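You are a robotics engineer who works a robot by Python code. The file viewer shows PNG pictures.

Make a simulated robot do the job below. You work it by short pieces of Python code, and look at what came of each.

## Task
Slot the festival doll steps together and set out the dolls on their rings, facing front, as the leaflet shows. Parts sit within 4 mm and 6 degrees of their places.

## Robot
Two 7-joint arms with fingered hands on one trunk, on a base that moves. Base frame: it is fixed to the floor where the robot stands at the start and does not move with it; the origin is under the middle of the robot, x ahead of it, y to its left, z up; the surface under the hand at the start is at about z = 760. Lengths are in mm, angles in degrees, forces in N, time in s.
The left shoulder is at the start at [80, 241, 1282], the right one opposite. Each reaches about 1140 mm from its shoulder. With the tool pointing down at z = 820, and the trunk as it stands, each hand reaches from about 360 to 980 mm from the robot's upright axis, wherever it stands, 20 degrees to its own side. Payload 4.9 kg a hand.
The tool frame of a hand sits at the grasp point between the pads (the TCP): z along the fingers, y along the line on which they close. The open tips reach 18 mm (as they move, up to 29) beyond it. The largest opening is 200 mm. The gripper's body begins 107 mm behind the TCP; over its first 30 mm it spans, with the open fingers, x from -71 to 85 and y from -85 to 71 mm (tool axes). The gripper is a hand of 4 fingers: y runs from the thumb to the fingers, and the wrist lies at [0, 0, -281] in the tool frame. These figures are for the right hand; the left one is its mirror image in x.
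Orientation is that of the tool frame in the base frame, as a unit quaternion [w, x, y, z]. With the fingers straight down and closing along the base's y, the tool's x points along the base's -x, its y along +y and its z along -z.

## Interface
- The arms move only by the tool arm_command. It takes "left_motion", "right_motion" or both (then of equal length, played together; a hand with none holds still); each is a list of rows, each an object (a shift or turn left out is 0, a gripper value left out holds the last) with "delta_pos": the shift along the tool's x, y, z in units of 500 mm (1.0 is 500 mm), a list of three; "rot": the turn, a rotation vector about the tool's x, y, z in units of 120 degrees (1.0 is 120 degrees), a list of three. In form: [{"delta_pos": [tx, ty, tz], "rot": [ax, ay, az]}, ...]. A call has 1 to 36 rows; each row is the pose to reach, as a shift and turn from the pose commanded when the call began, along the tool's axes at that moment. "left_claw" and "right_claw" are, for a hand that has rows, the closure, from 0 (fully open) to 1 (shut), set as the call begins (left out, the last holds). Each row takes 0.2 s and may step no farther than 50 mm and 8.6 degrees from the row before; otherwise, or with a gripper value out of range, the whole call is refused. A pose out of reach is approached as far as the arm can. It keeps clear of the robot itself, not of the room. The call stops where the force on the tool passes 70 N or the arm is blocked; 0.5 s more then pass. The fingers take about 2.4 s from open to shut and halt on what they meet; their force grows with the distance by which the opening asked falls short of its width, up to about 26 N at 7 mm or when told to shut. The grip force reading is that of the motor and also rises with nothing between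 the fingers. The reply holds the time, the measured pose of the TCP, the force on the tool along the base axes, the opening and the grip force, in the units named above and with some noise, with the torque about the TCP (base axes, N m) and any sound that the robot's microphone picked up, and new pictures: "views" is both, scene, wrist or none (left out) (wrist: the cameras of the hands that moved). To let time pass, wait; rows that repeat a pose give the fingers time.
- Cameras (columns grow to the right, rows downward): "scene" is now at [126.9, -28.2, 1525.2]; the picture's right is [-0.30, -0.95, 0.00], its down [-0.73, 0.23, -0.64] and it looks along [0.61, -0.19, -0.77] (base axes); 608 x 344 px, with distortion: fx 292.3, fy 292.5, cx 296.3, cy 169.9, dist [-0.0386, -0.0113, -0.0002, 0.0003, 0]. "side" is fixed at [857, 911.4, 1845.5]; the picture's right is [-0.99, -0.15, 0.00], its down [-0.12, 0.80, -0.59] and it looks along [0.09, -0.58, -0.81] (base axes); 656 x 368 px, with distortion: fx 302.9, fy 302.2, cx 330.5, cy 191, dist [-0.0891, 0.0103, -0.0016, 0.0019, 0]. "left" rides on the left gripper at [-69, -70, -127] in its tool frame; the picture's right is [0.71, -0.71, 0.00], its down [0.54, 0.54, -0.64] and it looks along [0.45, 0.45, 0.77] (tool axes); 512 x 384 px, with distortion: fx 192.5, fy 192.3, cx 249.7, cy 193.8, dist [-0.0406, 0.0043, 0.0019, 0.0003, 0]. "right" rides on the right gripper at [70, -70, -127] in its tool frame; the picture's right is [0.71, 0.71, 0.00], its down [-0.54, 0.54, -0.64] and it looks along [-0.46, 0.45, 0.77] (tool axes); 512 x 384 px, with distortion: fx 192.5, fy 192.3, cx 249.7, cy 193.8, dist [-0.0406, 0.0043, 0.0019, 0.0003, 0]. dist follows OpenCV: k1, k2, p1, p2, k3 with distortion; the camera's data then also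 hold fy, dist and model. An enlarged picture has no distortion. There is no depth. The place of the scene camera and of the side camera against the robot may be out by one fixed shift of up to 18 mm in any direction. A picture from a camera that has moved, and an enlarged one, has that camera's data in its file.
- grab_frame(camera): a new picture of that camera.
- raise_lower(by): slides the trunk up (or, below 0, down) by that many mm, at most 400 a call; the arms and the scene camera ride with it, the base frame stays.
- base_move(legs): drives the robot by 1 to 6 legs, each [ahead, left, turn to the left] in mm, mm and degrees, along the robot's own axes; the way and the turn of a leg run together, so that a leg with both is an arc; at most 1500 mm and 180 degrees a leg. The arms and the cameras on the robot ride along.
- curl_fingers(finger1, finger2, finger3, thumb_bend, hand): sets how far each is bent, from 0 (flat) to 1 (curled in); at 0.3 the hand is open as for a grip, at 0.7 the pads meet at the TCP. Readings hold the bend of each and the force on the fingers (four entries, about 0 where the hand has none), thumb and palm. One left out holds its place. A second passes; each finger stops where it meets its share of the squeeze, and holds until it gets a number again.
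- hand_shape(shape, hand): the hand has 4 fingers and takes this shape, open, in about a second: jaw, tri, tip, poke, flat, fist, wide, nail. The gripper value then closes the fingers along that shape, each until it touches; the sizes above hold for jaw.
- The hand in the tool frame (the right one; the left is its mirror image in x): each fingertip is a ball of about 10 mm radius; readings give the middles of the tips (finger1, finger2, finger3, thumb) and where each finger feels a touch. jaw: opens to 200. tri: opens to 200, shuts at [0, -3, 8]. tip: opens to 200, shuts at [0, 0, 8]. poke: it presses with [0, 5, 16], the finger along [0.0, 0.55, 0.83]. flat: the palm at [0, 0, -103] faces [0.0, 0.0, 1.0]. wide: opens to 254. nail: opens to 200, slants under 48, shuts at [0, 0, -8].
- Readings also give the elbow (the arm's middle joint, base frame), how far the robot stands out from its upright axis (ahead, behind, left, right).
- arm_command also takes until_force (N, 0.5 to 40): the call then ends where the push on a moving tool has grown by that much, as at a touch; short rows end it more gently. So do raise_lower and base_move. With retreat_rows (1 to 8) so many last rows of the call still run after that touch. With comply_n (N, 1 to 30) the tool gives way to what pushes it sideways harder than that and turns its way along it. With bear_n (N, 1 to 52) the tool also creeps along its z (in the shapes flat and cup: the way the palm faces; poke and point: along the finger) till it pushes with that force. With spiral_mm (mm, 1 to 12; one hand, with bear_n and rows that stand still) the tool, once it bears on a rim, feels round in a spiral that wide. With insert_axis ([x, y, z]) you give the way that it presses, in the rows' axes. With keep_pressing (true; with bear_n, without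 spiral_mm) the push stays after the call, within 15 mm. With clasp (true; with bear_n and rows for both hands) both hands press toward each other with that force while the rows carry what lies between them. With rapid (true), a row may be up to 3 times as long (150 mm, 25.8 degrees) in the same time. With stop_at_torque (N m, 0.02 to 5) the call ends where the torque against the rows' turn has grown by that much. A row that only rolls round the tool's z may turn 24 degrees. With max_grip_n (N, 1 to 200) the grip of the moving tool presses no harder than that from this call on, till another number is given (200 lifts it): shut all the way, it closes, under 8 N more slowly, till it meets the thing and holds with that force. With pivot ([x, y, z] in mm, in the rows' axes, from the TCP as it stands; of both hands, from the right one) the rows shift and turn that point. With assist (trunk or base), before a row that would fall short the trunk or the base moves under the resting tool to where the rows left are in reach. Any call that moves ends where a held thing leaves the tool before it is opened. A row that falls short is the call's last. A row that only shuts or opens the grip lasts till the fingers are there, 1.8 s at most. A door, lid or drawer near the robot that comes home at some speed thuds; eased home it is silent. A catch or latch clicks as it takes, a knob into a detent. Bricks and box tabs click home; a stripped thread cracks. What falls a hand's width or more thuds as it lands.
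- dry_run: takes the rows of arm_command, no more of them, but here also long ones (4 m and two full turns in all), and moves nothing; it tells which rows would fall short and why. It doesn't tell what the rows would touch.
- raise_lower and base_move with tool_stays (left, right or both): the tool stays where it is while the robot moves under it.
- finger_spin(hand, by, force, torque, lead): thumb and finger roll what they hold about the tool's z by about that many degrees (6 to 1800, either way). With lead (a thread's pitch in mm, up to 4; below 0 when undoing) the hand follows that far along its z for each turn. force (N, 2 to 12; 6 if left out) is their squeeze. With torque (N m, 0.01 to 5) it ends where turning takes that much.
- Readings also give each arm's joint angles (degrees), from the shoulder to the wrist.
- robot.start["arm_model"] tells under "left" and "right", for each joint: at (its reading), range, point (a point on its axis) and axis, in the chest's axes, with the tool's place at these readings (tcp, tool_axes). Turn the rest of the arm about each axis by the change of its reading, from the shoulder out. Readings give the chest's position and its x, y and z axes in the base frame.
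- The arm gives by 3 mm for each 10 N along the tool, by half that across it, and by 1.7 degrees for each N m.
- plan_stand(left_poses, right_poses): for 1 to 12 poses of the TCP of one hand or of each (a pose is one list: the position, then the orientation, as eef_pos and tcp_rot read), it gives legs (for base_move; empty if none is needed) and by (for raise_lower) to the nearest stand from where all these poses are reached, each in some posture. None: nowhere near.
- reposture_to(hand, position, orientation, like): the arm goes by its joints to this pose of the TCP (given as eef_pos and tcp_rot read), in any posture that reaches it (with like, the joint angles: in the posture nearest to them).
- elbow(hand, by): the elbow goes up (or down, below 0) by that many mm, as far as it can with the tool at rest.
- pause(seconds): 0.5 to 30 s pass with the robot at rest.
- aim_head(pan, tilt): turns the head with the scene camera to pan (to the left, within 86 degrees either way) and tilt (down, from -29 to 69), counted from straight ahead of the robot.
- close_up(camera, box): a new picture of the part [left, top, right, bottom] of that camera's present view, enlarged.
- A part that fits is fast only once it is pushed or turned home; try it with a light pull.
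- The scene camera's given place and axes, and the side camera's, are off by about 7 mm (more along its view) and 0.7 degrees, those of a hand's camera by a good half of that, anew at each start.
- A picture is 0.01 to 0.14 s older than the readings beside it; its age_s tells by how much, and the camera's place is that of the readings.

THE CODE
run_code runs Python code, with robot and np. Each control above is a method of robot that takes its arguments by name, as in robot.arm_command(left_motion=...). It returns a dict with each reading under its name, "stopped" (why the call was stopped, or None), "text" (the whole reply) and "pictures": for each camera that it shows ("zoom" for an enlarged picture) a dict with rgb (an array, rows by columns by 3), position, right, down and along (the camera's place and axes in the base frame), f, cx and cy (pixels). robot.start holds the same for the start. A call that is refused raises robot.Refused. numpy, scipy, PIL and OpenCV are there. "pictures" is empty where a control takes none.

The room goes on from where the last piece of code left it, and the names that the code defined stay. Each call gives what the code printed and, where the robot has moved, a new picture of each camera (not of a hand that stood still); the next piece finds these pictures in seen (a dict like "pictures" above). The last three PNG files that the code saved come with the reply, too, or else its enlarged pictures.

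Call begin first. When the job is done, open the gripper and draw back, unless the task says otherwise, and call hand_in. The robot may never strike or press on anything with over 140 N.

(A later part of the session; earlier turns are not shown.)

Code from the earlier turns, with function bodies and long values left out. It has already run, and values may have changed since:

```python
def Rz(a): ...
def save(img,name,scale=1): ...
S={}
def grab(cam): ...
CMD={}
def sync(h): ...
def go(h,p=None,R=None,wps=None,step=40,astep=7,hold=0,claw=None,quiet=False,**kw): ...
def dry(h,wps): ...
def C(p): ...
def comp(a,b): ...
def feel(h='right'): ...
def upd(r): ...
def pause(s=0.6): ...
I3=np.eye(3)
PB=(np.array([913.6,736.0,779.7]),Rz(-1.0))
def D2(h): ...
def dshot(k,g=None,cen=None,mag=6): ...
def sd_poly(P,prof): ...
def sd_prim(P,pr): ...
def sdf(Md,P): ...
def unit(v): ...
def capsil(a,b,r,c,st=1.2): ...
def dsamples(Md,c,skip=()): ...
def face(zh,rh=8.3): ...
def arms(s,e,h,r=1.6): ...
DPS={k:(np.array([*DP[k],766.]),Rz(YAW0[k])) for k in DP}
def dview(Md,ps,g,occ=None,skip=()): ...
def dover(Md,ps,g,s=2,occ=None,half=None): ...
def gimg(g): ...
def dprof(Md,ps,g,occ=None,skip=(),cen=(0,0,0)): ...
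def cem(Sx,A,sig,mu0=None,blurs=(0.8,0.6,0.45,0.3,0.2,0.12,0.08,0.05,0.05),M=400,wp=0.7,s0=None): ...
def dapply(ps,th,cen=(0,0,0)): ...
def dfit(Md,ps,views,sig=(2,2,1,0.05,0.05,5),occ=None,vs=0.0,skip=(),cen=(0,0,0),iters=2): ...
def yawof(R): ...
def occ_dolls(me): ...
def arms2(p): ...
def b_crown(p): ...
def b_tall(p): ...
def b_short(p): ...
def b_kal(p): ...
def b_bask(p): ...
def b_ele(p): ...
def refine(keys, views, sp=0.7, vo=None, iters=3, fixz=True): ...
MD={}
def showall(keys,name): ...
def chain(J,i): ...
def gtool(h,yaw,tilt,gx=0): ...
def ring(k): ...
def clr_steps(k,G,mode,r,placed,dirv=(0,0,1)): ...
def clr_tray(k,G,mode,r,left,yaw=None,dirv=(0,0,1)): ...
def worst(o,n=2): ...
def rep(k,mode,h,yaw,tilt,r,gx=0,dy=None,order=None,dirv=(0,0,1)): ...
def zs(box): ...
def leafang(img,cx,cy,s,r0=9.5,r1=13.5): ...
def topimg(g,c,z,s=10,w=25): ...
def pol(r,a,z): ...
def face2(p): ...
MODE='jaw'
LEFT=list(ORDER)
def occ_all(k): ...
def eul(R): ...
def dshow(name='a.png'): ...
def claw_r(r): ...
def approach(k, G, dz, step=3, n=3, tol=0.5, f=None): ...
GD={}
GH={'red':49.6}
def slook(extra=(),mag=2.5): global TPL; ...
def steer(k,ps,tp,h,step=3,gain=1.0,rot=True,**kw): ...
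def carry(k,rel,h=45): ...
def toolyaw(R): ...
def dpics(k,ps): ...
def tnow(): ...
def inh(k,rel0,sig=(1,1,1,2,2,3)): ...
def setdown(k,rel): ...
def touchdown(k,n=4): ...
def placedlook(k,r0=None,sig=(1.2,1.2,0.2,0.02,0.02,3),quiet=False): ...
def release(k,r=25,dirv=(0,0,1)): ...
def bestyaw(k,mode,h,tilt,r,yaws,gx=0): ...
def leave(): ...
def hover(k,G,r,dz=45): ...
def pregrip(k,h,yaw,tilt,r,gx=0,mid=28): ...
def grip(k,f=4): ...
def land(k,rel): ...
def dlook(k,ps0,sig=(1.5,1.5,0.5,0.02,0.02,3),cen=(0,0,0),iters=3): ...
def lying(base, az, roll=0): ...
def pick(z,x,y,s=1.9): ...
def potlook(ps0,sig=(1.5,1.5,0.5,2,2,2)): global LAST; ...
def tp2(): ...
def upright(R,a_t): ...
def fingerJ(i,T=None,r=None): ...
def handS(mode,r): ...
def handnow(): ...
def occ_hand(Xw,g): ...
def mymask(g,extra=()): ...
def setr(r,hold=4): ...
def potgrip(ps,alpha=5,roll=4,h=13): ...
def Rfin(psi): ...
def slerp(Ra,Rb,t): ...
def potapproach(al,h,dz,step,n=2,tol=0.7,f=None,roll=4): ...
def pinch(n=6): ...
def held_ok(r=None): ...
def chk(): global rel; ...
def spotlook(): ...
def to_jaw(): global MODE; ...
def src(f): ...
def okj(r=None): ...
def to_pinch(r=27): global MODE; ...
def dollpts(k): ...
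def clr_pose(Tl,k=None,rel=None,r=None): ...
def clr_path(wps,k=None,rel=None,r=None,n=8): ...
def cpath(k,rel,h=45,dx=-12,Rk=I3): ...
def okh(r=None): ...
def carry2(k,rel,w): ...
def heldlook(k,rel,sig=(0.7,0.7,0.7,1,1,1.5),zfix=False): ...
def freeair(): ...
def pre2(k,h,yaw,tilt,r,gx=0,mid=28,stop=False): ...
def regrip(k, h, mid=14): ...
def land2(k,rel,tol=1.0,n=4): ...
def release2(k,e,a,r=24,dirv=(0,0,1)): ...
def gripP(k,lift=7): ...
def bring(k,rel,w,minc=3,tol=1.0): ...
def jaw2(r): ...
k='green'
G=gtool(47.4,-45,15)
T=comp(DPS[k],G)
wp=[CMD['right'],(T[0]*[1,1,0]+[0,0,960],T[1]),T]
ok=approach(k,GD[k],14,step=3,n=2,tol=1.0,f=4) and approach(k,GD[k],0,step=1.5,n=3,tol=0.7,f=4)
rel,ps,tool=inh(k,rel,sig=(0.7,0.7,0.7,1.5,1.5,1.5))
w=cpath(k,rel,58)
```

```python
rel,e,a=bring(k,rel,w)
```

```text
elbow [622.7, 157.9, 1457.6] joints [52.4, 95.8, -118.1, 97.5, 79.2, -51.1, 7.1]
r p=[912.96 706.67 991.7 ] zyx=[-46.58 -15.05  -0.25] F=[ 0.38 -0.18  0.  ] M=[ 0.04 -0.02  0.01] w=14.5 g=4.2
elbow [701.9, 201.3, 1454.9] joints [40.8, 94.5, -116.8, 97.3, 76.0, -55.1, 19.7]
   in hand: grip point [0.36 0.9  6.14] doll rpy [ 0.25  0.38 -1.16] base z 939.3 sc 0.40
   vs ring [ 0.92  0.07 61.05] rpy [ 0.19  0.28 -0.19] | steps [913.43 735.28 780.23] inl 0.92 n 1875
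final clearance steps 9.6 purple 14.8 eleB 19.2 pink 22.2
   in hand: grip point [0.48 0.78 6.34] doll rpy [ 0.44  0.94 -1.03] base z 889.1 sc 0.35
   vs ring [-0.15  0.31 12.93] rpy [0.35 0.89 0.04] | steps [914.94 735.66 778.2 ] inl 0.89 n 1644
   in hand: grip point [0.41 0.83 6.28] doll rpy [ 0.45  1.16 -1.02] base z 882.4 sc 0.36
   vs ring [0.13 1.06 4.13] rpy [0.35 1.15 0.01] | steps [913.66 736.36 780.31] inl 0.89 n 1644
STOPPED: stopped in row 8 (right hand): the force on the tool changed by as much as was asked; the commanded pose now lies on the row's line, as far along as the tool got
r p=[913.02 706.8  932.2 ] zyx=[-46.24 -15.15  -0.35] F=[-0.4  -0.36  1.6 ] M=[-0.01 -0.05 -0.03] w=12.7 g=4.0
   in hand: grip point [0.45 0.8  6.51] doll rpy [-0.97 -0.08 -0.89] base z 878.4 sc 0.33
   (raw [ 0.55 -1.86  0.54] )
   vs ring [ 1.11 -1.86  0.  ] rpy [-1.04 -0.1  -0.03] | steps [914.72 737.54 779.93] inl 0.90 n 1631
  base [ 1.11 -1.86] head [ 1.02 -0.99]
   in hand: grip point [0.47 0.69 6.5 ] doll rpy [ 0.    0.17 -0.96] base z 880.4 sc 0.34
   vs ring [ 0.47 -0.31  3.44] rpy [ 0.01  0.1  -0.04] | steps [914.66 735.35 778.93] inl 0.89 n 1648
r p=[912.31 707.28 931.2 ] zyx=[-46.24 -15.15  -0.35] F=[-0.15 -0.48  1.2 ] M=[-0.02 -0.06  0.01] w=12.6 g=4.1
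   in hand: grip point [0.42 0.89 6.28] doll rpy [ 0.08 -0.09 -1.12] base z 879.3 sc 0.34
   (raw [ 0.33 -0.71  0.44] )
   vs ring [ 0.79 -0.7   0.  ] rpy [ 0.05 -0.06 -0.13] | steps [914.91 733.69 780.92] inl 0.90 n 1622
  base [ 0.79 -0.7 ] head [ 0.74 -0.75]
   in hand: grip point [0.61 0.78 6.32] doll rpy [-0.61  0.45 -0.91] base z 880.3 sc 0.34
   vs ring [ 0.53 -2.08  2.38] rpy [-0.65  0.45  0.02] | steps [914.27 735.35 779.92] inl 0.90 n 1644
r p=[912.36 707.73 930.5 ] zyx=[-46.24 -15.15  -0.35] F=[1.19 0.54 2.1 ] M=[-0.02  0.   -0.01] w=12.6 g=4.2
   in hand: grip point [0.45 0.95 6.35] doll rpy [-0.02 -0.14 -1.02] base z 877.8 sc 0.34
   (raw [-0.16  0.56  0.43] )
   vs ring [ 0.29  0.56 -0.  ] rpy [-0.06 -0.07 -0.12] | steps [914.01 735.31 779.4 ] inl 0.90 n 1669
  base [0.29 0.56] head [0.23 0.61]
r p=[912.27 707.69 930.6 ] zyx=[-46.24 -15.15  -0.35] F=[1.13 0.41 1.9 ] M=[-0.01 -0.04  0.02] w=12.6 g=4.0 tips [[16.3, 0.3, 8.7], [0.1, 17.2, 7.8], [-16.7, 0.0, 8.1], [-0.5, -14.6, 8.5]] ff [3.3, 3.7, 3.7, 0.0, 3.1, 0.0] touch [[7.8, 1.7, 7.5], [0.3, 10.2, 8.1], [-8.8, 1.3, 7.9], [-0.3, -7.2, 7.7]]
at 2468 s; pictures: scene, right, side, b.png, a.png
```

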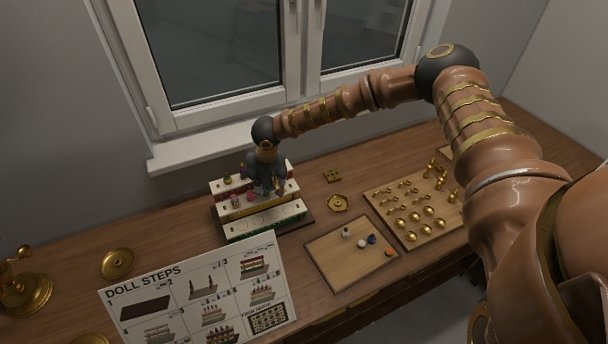

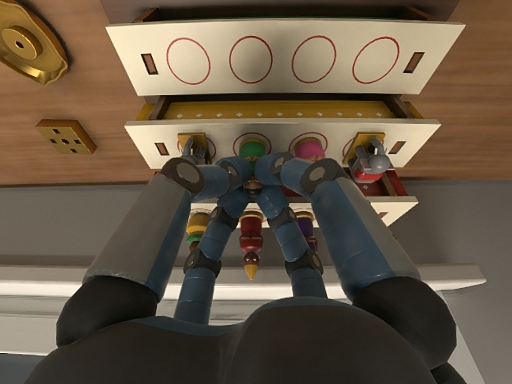

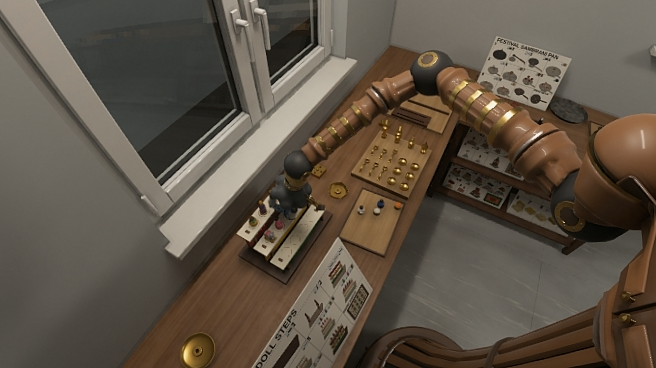

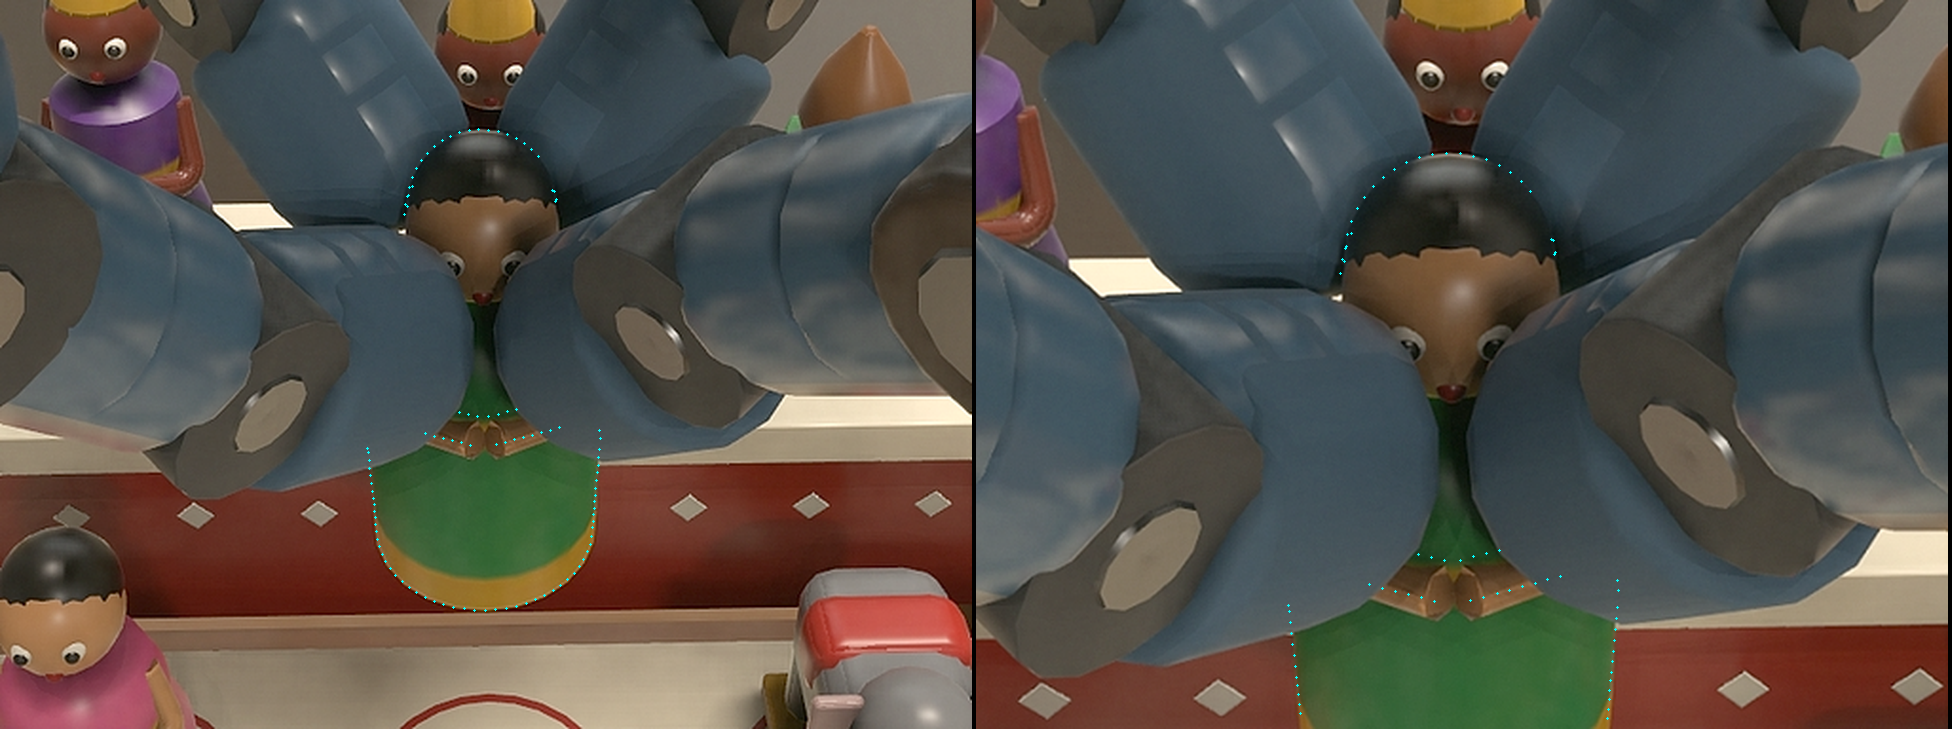

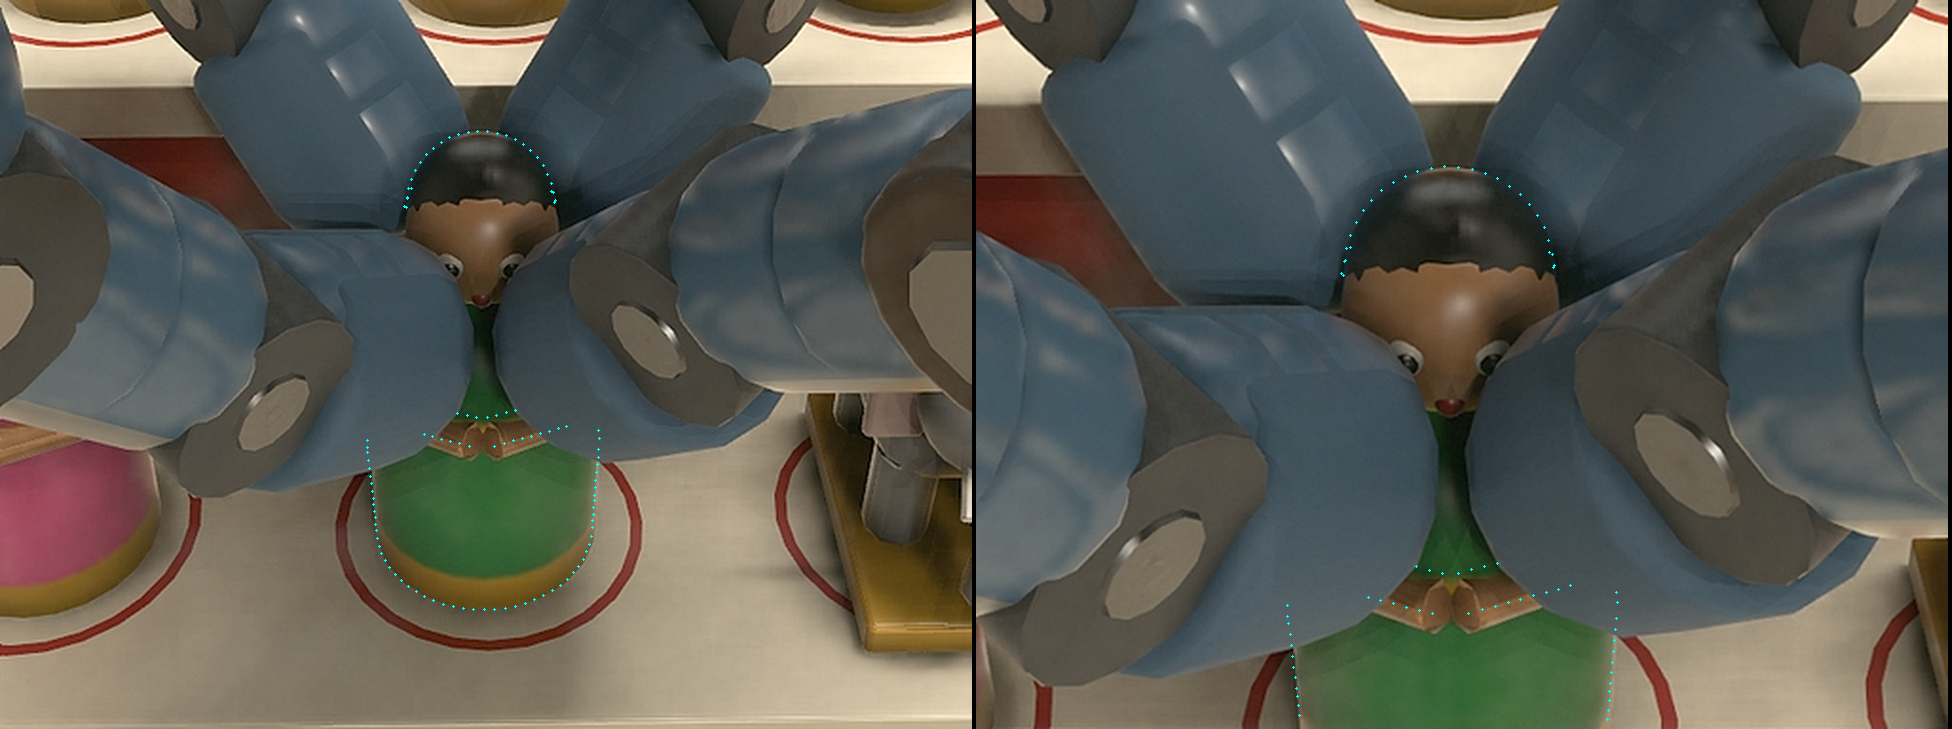

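```python
release2(k,e,a,24)
print(MD['obask'],MD['wbask']); print({q:(DPS[q][0],round(yawof(DPS[q][1]),1)) for q in LEFT})
print(MD['blue'][:3]); print(MD['white'][:3])
```

```text
r p=[912.36 707.73 930.  ] zyx=[-46.24 -15.15  -0.35] F=[-0.09 -0.35  0.  ] M=[-0.    0.03 -0.01] w=20.4 g=0.0 tips [[25.2, -0.1, 7.9], [0.0, 24.6, 9.0], [-24.7, -1.3, 7.7], [-0.4, -24.2, 8.5]] ff [0.0, 0.0, 0.0, 0.0, 0.0, 0.0] touch None
r p=[912.36 707.73 930.  ] zyx=[-46.24 -15.15  -0.35] F=[ 1.27 -0.28  0.1 ] M=[ 0.   -0.01 -0.02] w=28.2 g=0.0 tips [[24.3, -0.1, 7.3], [0.1, 22.9, 8.1], [-23.8, 0.0, 8.6], [-0.4, -24.2, 8.5]] ff [0.0, 0.0, 0.1, 0.0, 0.0, 0.0] touch None
PLACED green off ring [-0.11  0.48] (dz 0.0) yaw -0.1 sc 0.47 inl 0.91
PLACED green off ring [0.01 0.46] (dz -0.0) yaw 0.1 sc 0.51 inl 0.93
[('sor', [(0, 0), (np.float64(13.219262807287052), 0), (np.float64(14.781616162618562), np.float64(21.51061896996939)), (np.float64(12.807698696139605), np.float64(21.61061896996939)), (np.float64(8.989982659770048), np.float64(27.637535145035603)), (0, np.float64(31.0))]), ('circ', np.float64(14.781616162618562), np.float64(21.51061896996939)), ('circ', np.float64(12.807698696139605), np.float64(21.61061896996939))] [('sor', [(0, 0), (np.float64(13.219262807287052), 0), (np.float64(14.781616162618562), np.float64(21.51061896996939)), (np.float64(12.807698696139605), np.float64(21.61061896996939)), (np.float64(8.989982659770048), np.float64(27.637535145035603)), (0, np.float64(31.0))]), ('circ', np.float64(14.781616162618562), np.float64(21.51061896996939)), ('circ', np.float64(12.807698696139605), np.float64(21.61061896996939))]
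{'obask': (array([581.8 , 404.29, 767.  ]), np.float64(0.0)), 'blue': (array([647.17, 430.69, 767.  ]), np.float64(79.6)), 'wbask': (array([647.04, 472.1 , 767.  ]), np.float64(0.7)), 'white': (array([706.38, 498.55, 767.  ]), np.float64(50.9))}
[('sor', [(0, 0), (np.float64(13.682181785167531), 0), (np.float64(13.88218178516753), 4), (np.float64(15.405980522708774), np.float64(6.233968384229253)), (np.float64(15.405980522708774), np.float64(18.142635341635465)), (np.float64(13.415870484657617), np.float64(18.342635341635464)), (np.float64(13.415870484657617), np.float64(20.108726491780967)), (4, np.float64(28.0)), (0, np.float64(28.1))]), ('sph', (0, 0, np.float64(35.448333609728344)), np.float64(8.349968710356535)), ('sph', (np.float64(1.4068986701290314), 0, np.float64(36.91724053957895)), np.float64(8.016641995528378))]
[('sor', [(0, 0), (np.float64(13.753622026984099), 0), (np.float64(13.953622026984098), 4), (np.float64(15.4439383803685), np.float64(6.0763360964650195)), (np.float64(15.4439383803685), np.float64(18.181080930488662)), (np.float64(13.564876760896409), np.float64(18.38108093048866)), (np.float64(13.564876760896409), np.float64(20.218648437925925)), (4, np.float64(28.07069943278936)), (0, np.float64(28.170699432789363))]), ('sph', (0, 0, np.float64(35.64491632292647)), np.float64(8.317601057696342)), ('sph', (np.float64(1.3802188207800679), 0, np.float64(36.964801429338834)), np.float64(8.088376860379558))]
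at 2478 s; pictures: scene, right, side, a.png
```

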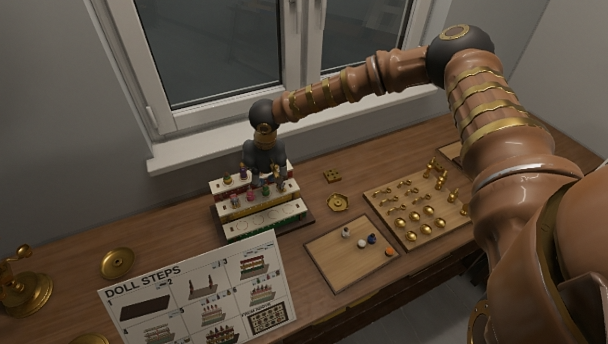

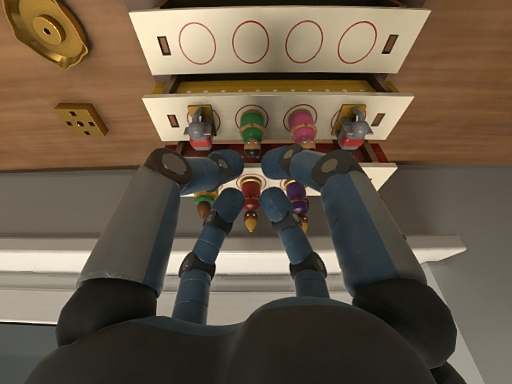

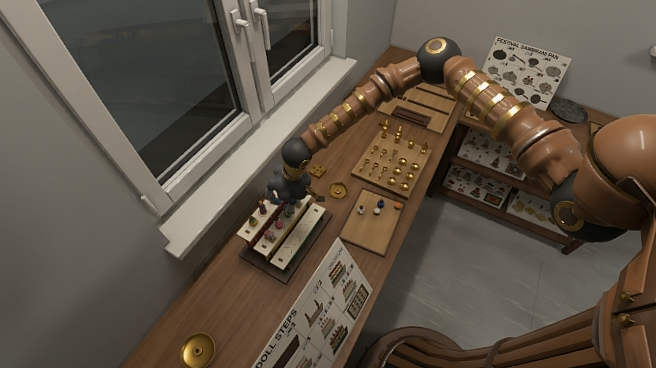

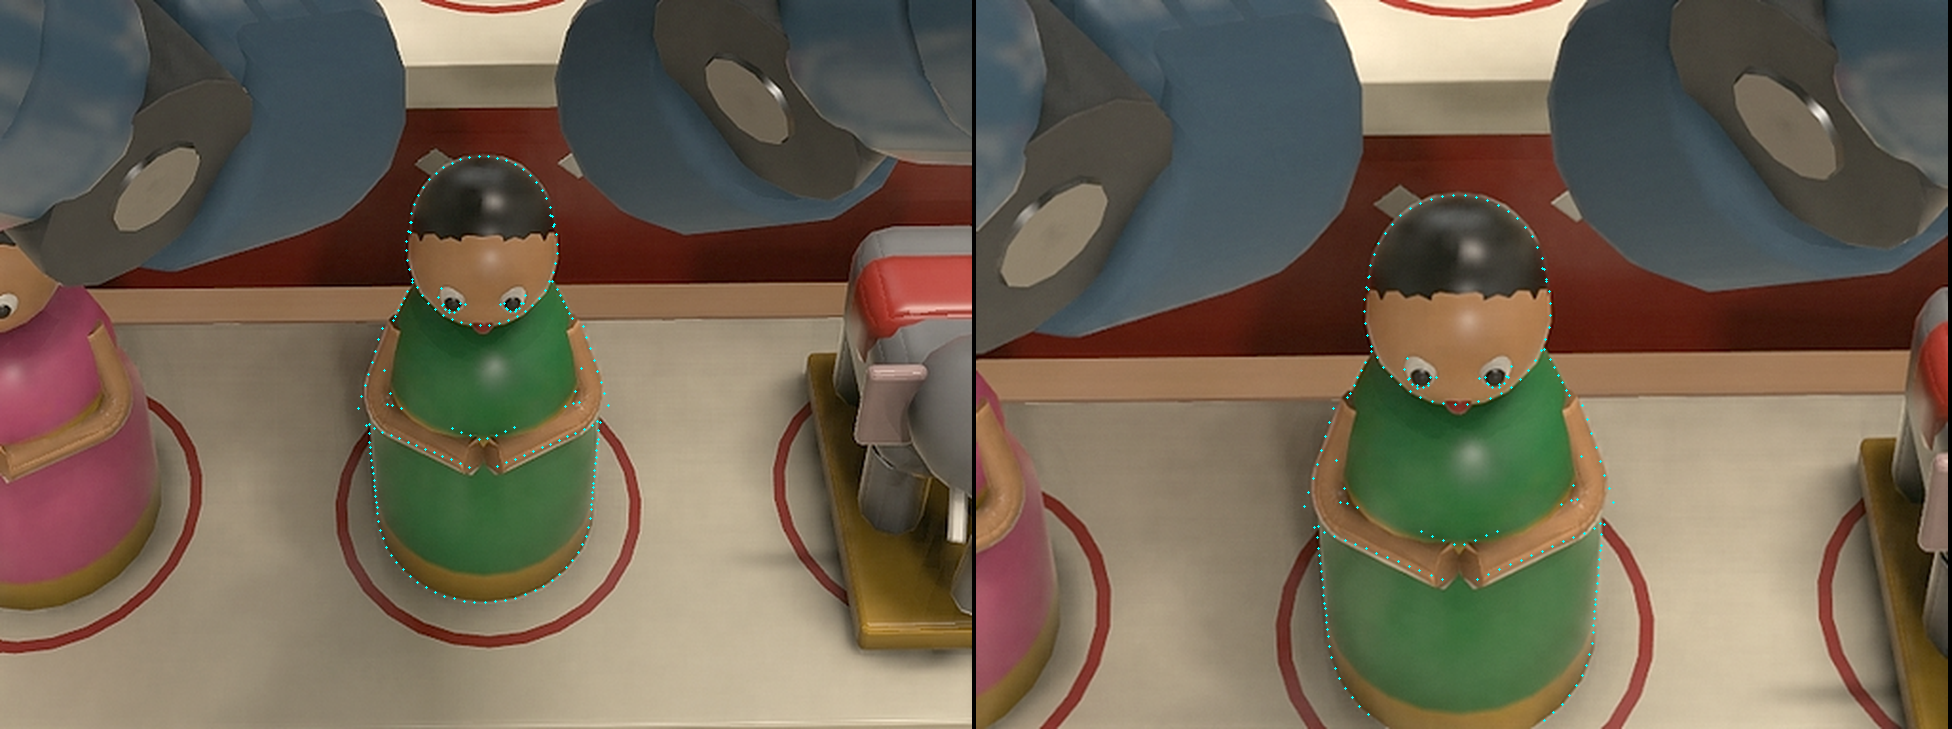

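```python
MODE0=MODE; MODE='pinch'
def opt(k,h,yaw,tilt,r,dys,left):
    G=gtool(h,yaw,tilt); T=comp(comp(PB,(ring(k),I3)),G); o=clr_path([T,(T[0]+[0,0,60],T[1])],None,None,r,n=10); o={q:v for q,v in o.items() if q not in LEFT}
    print(k,'h',h,'yaw',yaw,'tilt',tilt,'| place:',worst(o,4))
    for dy in dys: print('      dy',dy,'tray:',worst(clr_tray(k,G,'pinch',r,left,dy),3))
for tilt in (6,9,12): opt('obask',18.5,-90,tilt,30,(0,-10) ,['blue','wbask','white'])
for yaw in (-90,-75,-65,-55):
    for tilt in (6,10): opt('wbask',18.5,yaw,tilt,30,(-20,),['white'])
MODE=MODE0
```

```text
obask h 18.5 yaw -90 tilt 6 | place: eleB -0.3 steps 7.0 green 36.6 leaflet 42.9
      dy 0 tray: floor 7.0 blue 38.6 wbask 46.9
      dy -10 tray: floor 7.0 blue 33.3 wbask 40.9
obask h 18.5 yaw -90 tilt 9 | place: eleB 3.1 steps 7.0 leaflet 37.6 green 38.6
      dy 0 tray: floor 7.0 blue 38.6 wbask 47.5
      dy -10 tray: floor 7.0 blue 33.3 wbask 41.6
obask h 18.5 yaw -90 tilt 12 | place: eleB 6.6 steps 7.0 leaflet 32.9 green 39.9
      dy 0 tray: floor 2.8 blue 38.6 wbask 48.0
      dy -10 tray: floor 2.8 blue 33.3 wbask 42.2
wbask h 18.5 yaw -90 tilt 6 | place: leaflet -12.6 eleA -0.3 steps 7.0 pink 35.7
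      dy -20 tray: floor 7.0 white 21.7
wbask h 18.5 yaw -90 tilt 10 | place: leaflet -12.8 eleA 4.3 steps 7.0 pink 38.5
      dy -20 tray: floor 7.0 white 21.9
wbask h 18.5 yaw -75 tilt 6 | place: leaflet -12.4 eleA 2.4 steps 6.2 pink 23.1
      dy -20 tray: floor 6.2 white 29.6
wbask h 18.5 yaw -75 tilt 10 | place: leaflet -12.4 steps 5.7 eleA 6.7 pink 26.9
      dy -20 tray: floor 5.6 white 29.6
wbask h 18.5 yaw -65 tilt 6 | place: leaflet -5.4 steps 3.8 eleA 6.8 pink 11.2
      dy -20 tray: floor 5.7 white 33.8
wbask h 18.5 yaw -65 tilt 10 | place: leaflet -6.0 steps 4.8 eleA 10.8 pink 15.2
      dy -20 tray: floor 4.8 white 34.8
wbask h 18.5 yaw -55 tilt 6 | place: steps -2.8 pink 0.2 leaflet 2.0 eleA 12.3
      dy -20 tray: floor 5.2 white 32.1
wbask h 18.5 yaw -55 tilt 10 | place: leaflet -6.9 steps -0.2 pink 4.6 eleA 16.0
      dy -20 tray: floor 4.0 white 35.2
at 2478 s; pictures: none, as the robot has not moved
```

```python
freeair(); print(S['right_elbow'])
r=robot.elbow(hand='right',by=-200); upd(r); print(r['stopped'],S['right_elbow'],S['right_joint angles']); sync('right')
k='obask'; DPS[k]=(DPS[k][0],Rz(-10)); T=comp(DPS[k],gtool(18.8,-90,11.5)); go('right',[700,500,1010],T[1],step=22,hold=1,quiet=True)
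to_pinch(29)
GD[k]=gtool(18.8,-90,11.5); GH[k]=18.8; hover(k,GD[k],29,60)
ok=approach(k,GD[k],40,step=5,n=2,tol=1.0); feel(); dshow()
g=C(grab('right')); save(topimg(g,DPS[k][0],773,s=5,w=80),'b.png')
```

```text
[478.2, 131.4, 1513.6]
None [401.8, 141.2, 1323.1] [81.8, 77.5, -102.8, 126.2, 61.0, -77.0, 4.0]
[0.62, 1.0, 0.62, 0.12]
r p=[ 698.89  500.73 1011.7 ] zyx=[-100.02  -11.42   -2.1 ] F=[ 0.35  1.09 -0.5 ] M=[-0.02  0.   -0.03] w=142.5 g=0.1 tips [[30.8, -0.1, 8.8], [0.3, -26.0, -57.3], [-29.8, 0.2, 9.1], [0.2, -151.1, -18.8]] ff [0.0, 0.0, 0.1, 0.0, 0.1, 0.0] touch None
r p=[581.37 406.67 852.9 ] zyx=[-100.37  -11.5    -2.05] F=[-0.37 -0.45  0.1 ] M=[-0.04  0.01 -0.01] w=142.5 g=0.1
joints [100.4, 78.2, -126.1, 120.1, 50.6, -58.1, 44.5]
   obask at [582.46 405.38 767.72] yaw -10.0 sc 0.46 tool err [  0.64  -0.56 -19.08] [-0.06  0.11  0.27]
   obask at [582.46 404.08 768.09] yaw -10.0 sc 0.49 tool err [-0.04  0.3   0.92] [0.03 0.06 0.3 ]
r p=[580.81 404.12 832.8 ] zyx=[-100.37  -11.5    -2.05] F=[ 0.24  0.51 -0.8 ] M=[-0.02 -0.01  0.01] w=142.5 g=0.1 tips [[30.1, -0.4, 7.9], [0.3, -26.0, -57.3], [-29.8, 0.2, 9.1], [0.2, -151.1, -18.8]] ff [0.0, 0.0, 0.1, 0.0, 0.0, 0.1] touch None
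at 2521 s; pictures: scene, right, side, a.png, b.png
```

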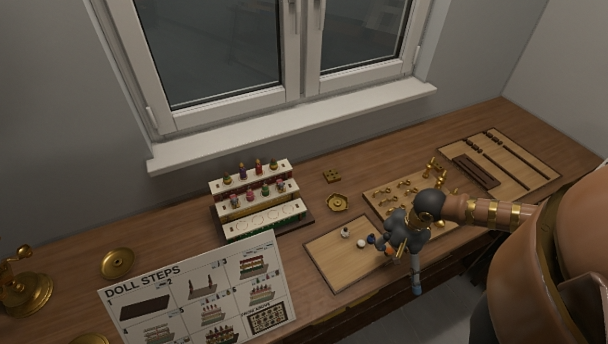

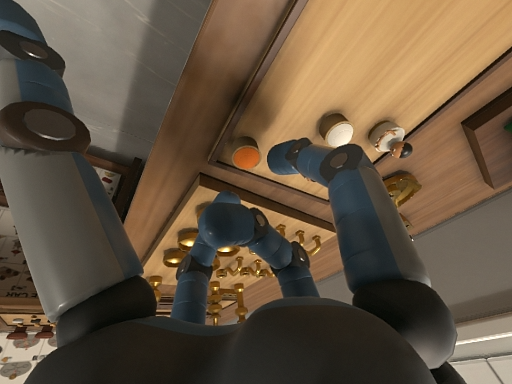

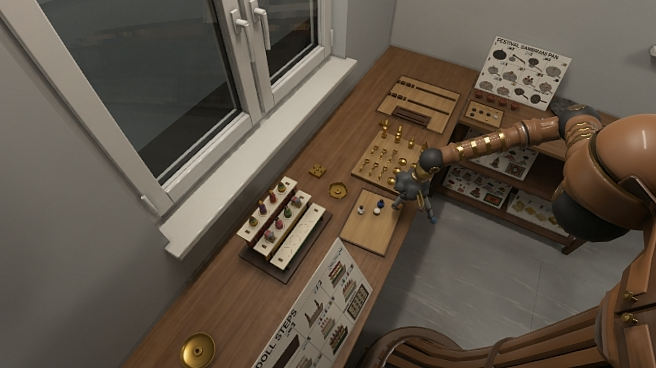

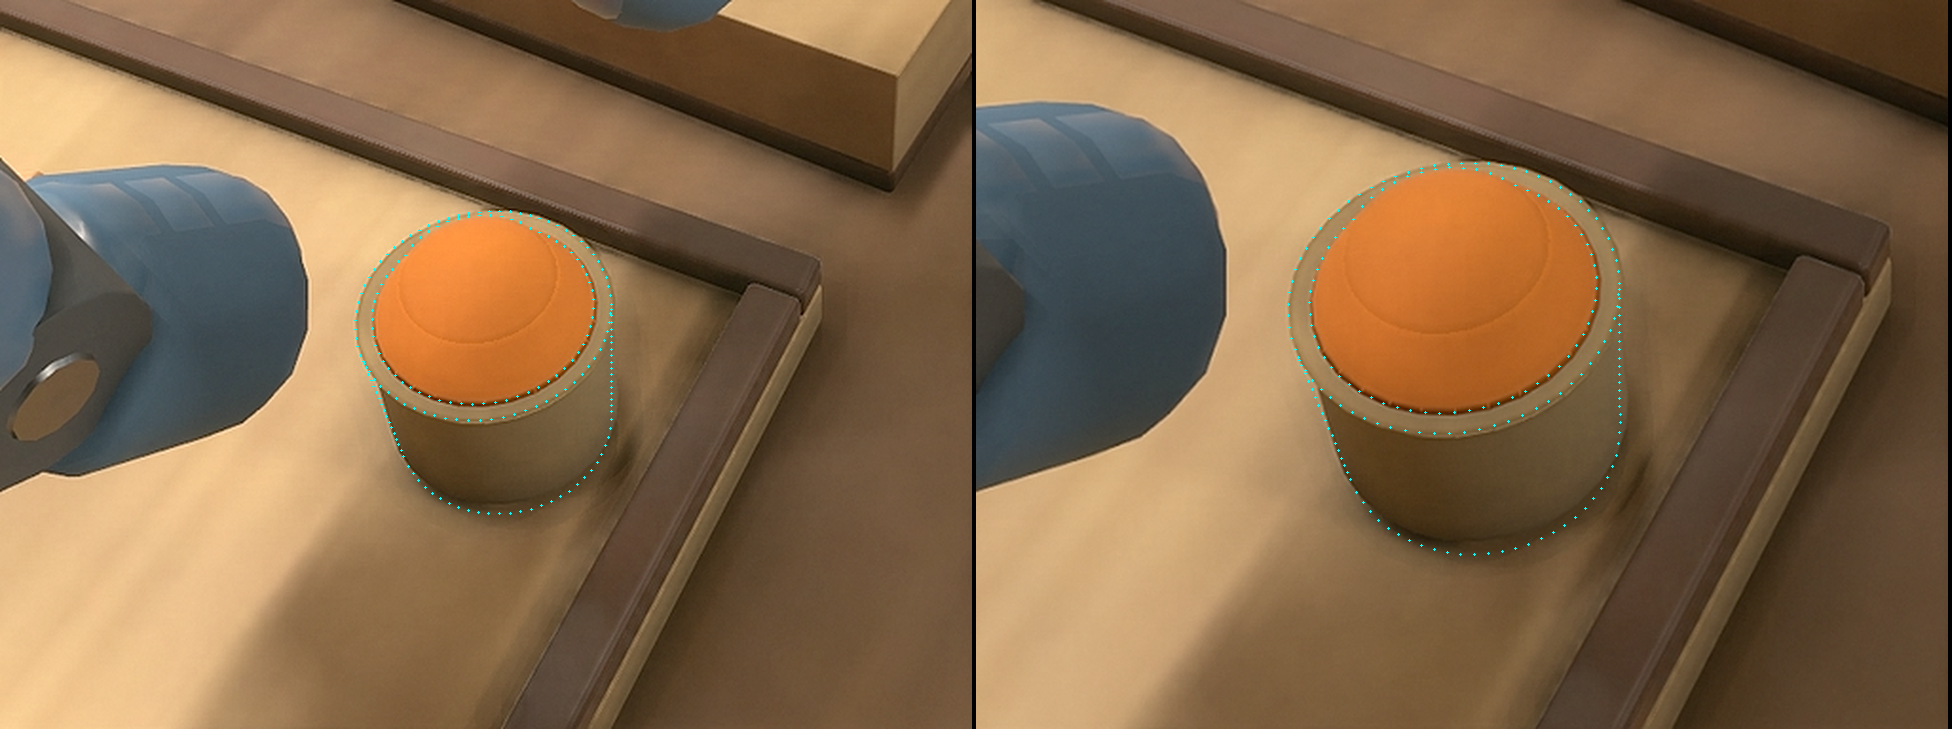

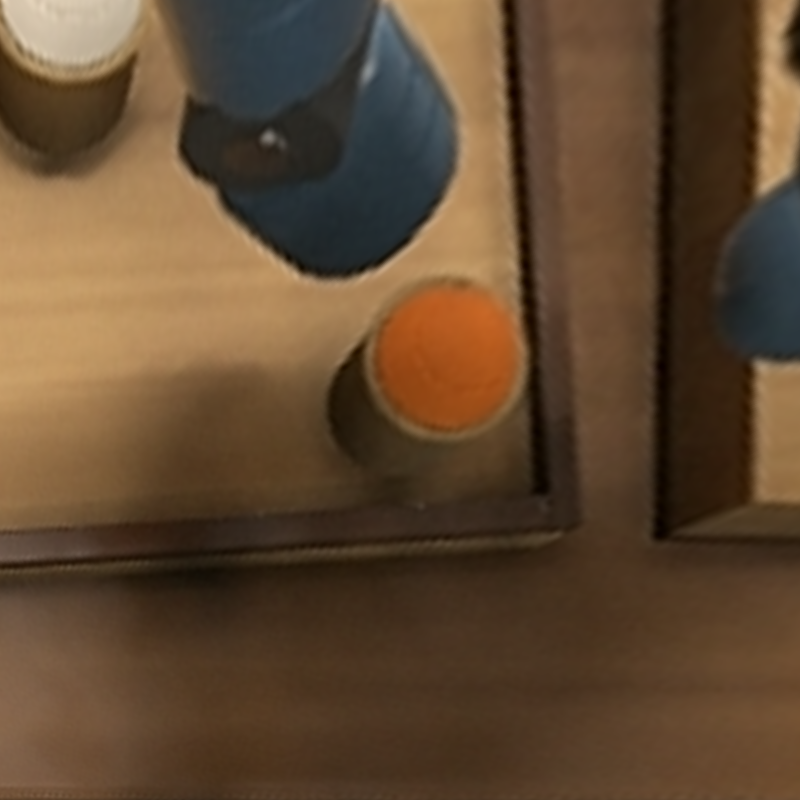

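```python
setr(27); feel()
GD[k]=gtool(20,-90,11.5); GH[k]=20
ok=approach(k,GD[k],15,step=3,n=2,tol=1.0,f=4) and approach(k,GD[k],5,step=1.5,n=2,tol=0.8,f=4) and approach(k,GD[k],0,step=1,n=3,tol=0.7,f=3)
feel(); dshow()
```

```text
r p=[580.72 404.09 832.9 ] zyx=[-100.37  -11.5    -2.05] F=[-0.24  0.66  0.5 ] M=[0.02 0.02 0.02] w=142.0 g=0.0 tips [[27.9, 0.0, 9.2], [0.3, -26.0, -57.3], [-26.9, 0.4, 9.2], [0.2, -151.1, -18.8]] ff [0.0, 0.0, 0.0, 0.0, 0.0, 0.1] touch None
   obask at [582.39 404.24 768.16] yaw -10.0 sc 0.48 tool err [ -0.11   0.46 -22.81] [0.03 0.07 0.3 ]
   obask at [581.73 405.48 768.18] yaw -10.0 sc 0.51 tool err [-0.8   0.4  -0.52] [-0.06  0.04  0.27]
   obask at [581.68 405.53 768.23] yaw -10.0 sc 0.52 tool err [ -0.84   0.45 -10.47] [-0.06  0.04  0.27]
   obask at [581.95 405.43 768.25] yaw -10.0 sc 0.48 tool err [-0.47  0.09  0.03] [-0.05  0.11  0.34]
   obask at [581.96 405.38 768.12] yaw -10.0 sc 0.49 tool err [-0.46  0.04 -5.09] [-0.05  0.11  0.34]
   obask at [581.28 404.88 768.22] yaw -10.0 sc 0.50 tool err [-0.79 -0.21 -1.3 ] [-0.04  0.04  0.27]
   obask at [582.87 404.18 768.17] yaw -10.0 sc 0.50 tool err [0.8  0.26 0.71] [-0.    0.16  0.32]
   obask at [582.93 404.11 768.13] yaw -10.0 sc 0.50 tool err [0.93 0.01 0.26] [0.01 0.16 0.32]
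r p=[579.1  406.48 796.8 ] zyx=[-100.37  -11.5    -2.05] F=[-0.26  0.44  0.7 ] M=[0.02 0.02 0.03] w=142.0 g=0.2 tips [[27.9, 0.0, 9.2], [0.3, -26.0, -57.3], [-26.9, 0.4, 9.2], [0.2, -151.1, -18.8]] ff [0.0, 0.0, 0.1, 0.0, 0.0, 0.1] touch None
at 2534 s; pictures: scene, right, side, a.png
```

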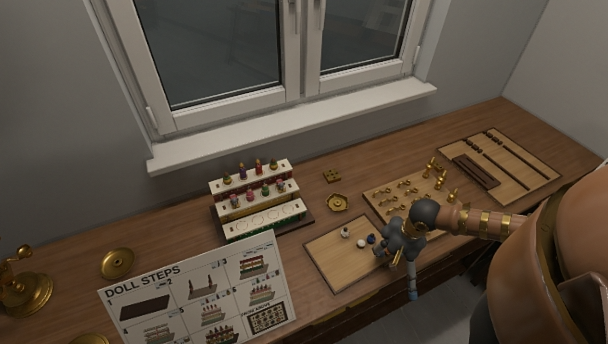

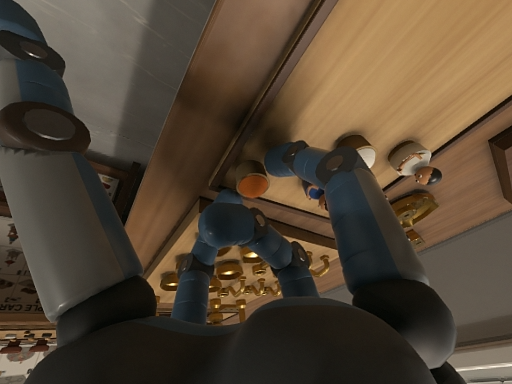

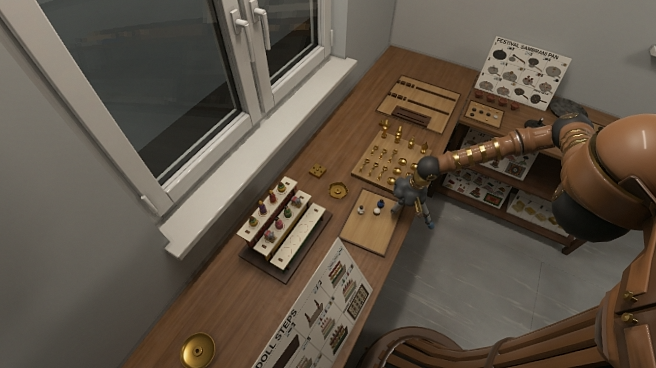

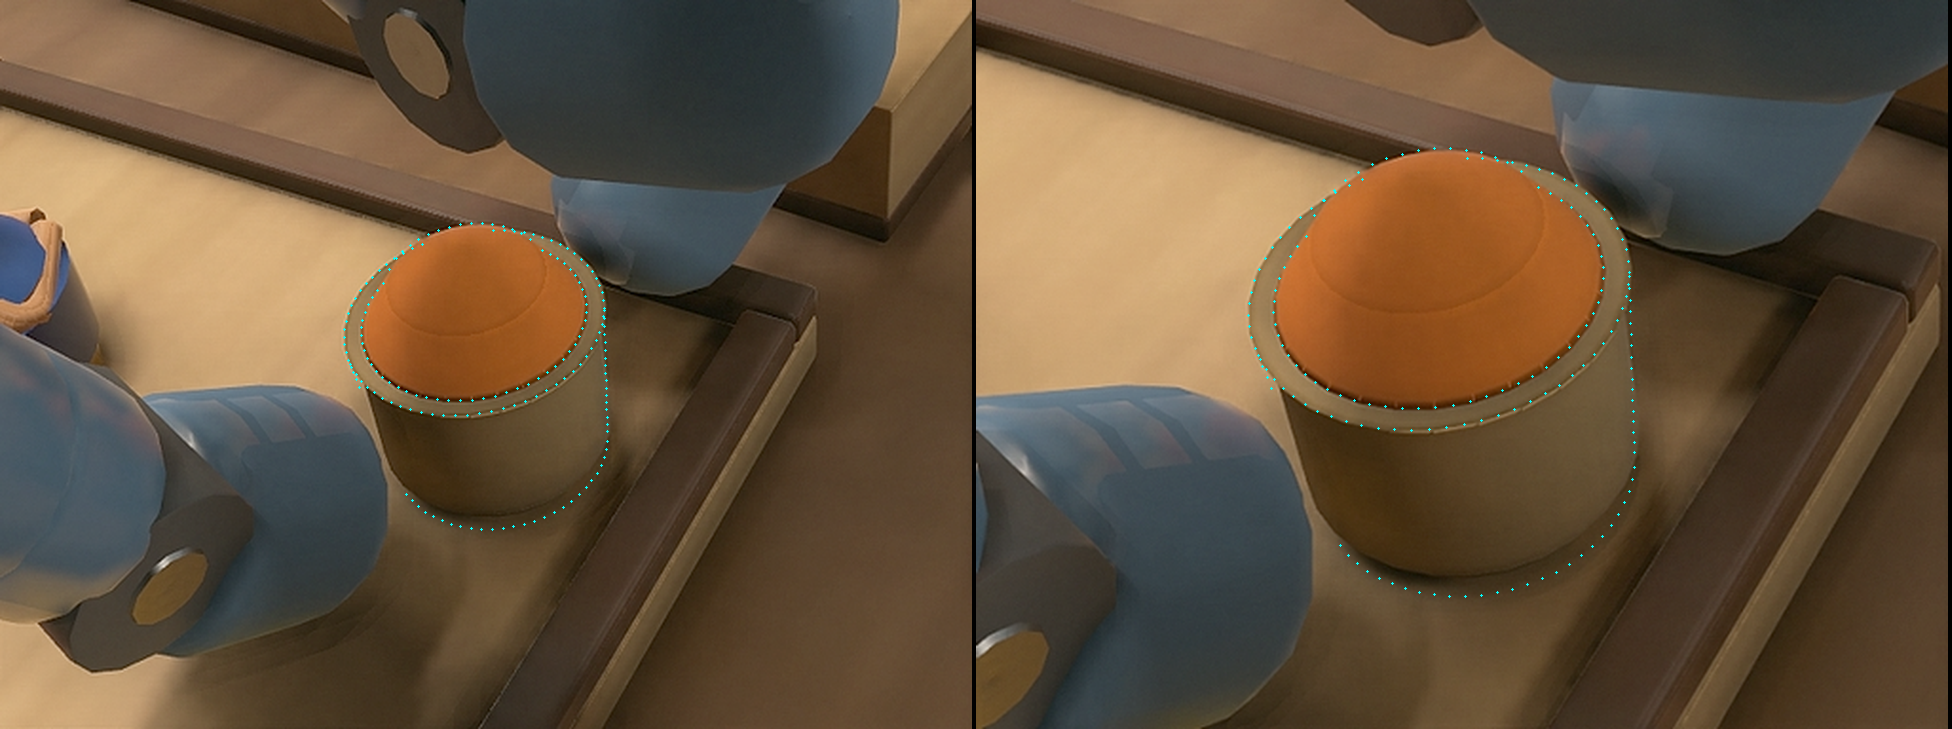

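```python
rel=gripP(k)
```

```text
[20.5, -0.2, 11.4] [-20.9, -1.6, 11.4] [1.4, 0.0, 1.3, 0.0, 0.0, 0.0] [0.4, 0.4, 0.5]
   [20.5, -0.2, 11.4] [-20.9, -1.6, 11.4] [1.4, 0.0, 1.3, 0.1, 0.0, 0.1] [0.8, 0.5, -0.1]
   [20.5, -0.2, 11.4] [-20.9, -1.6, 11.4] [1.4, 0.1, 1.4, 0.0, 0.0, 0.1] [0.6, -0.2, -0.5]
r p=[579.2 406.2 796.3] zyx=[-100.37  -11.5    -2.05] F=[ 0.63  0.02 -0.5 ] M=[ 0.02  0.02 -0.02] w=140.1 g=1.5 tips [[20.5, -0.2, 11.4], [0.3, -26.0, -57.3], [-20.9, -1.6, 11.4], [0.2, -151.1, -18.8]] ff [1.4, 0.1, 1.4, 0.0, 0.0, 0.1] touch [[13.8, -1.2, 11.4], None, [-14.5, -0.9, 10.9], None]
r p=[581.06 406.66 800.8 ] zyx=[-100.37  -11.5    -2.05] F=[-0.65 -0.56  0.1 ] M=[ 0.   -0.01 -0.03] w=140.1 g=1.8 tips [[21.8, -1.2, 10.8], [0.3, -26.0, -57.3], [-20.9, -1.6, 11.4], [0.2, -151.1, -18.8]] ff [1.5, 0.0, 1.4, 0.0, 0.1, 0.0] touch [[14.2, -1.3, 10.2], None, [-14.2, -0.9, 11.5], None]
   in hand: grip point [0.47 0.67 8.15] doll rpy [-1.61 -0.76 -9.97] base z 773.1 sc 0.47
   in hand: grip point [0.35 0.79 8.32] doll rpy [-1.92 -0.85 -9.96] base z 773.0 sc 0.47
at 2545 s; pictures: scene, right, side, a.png
```

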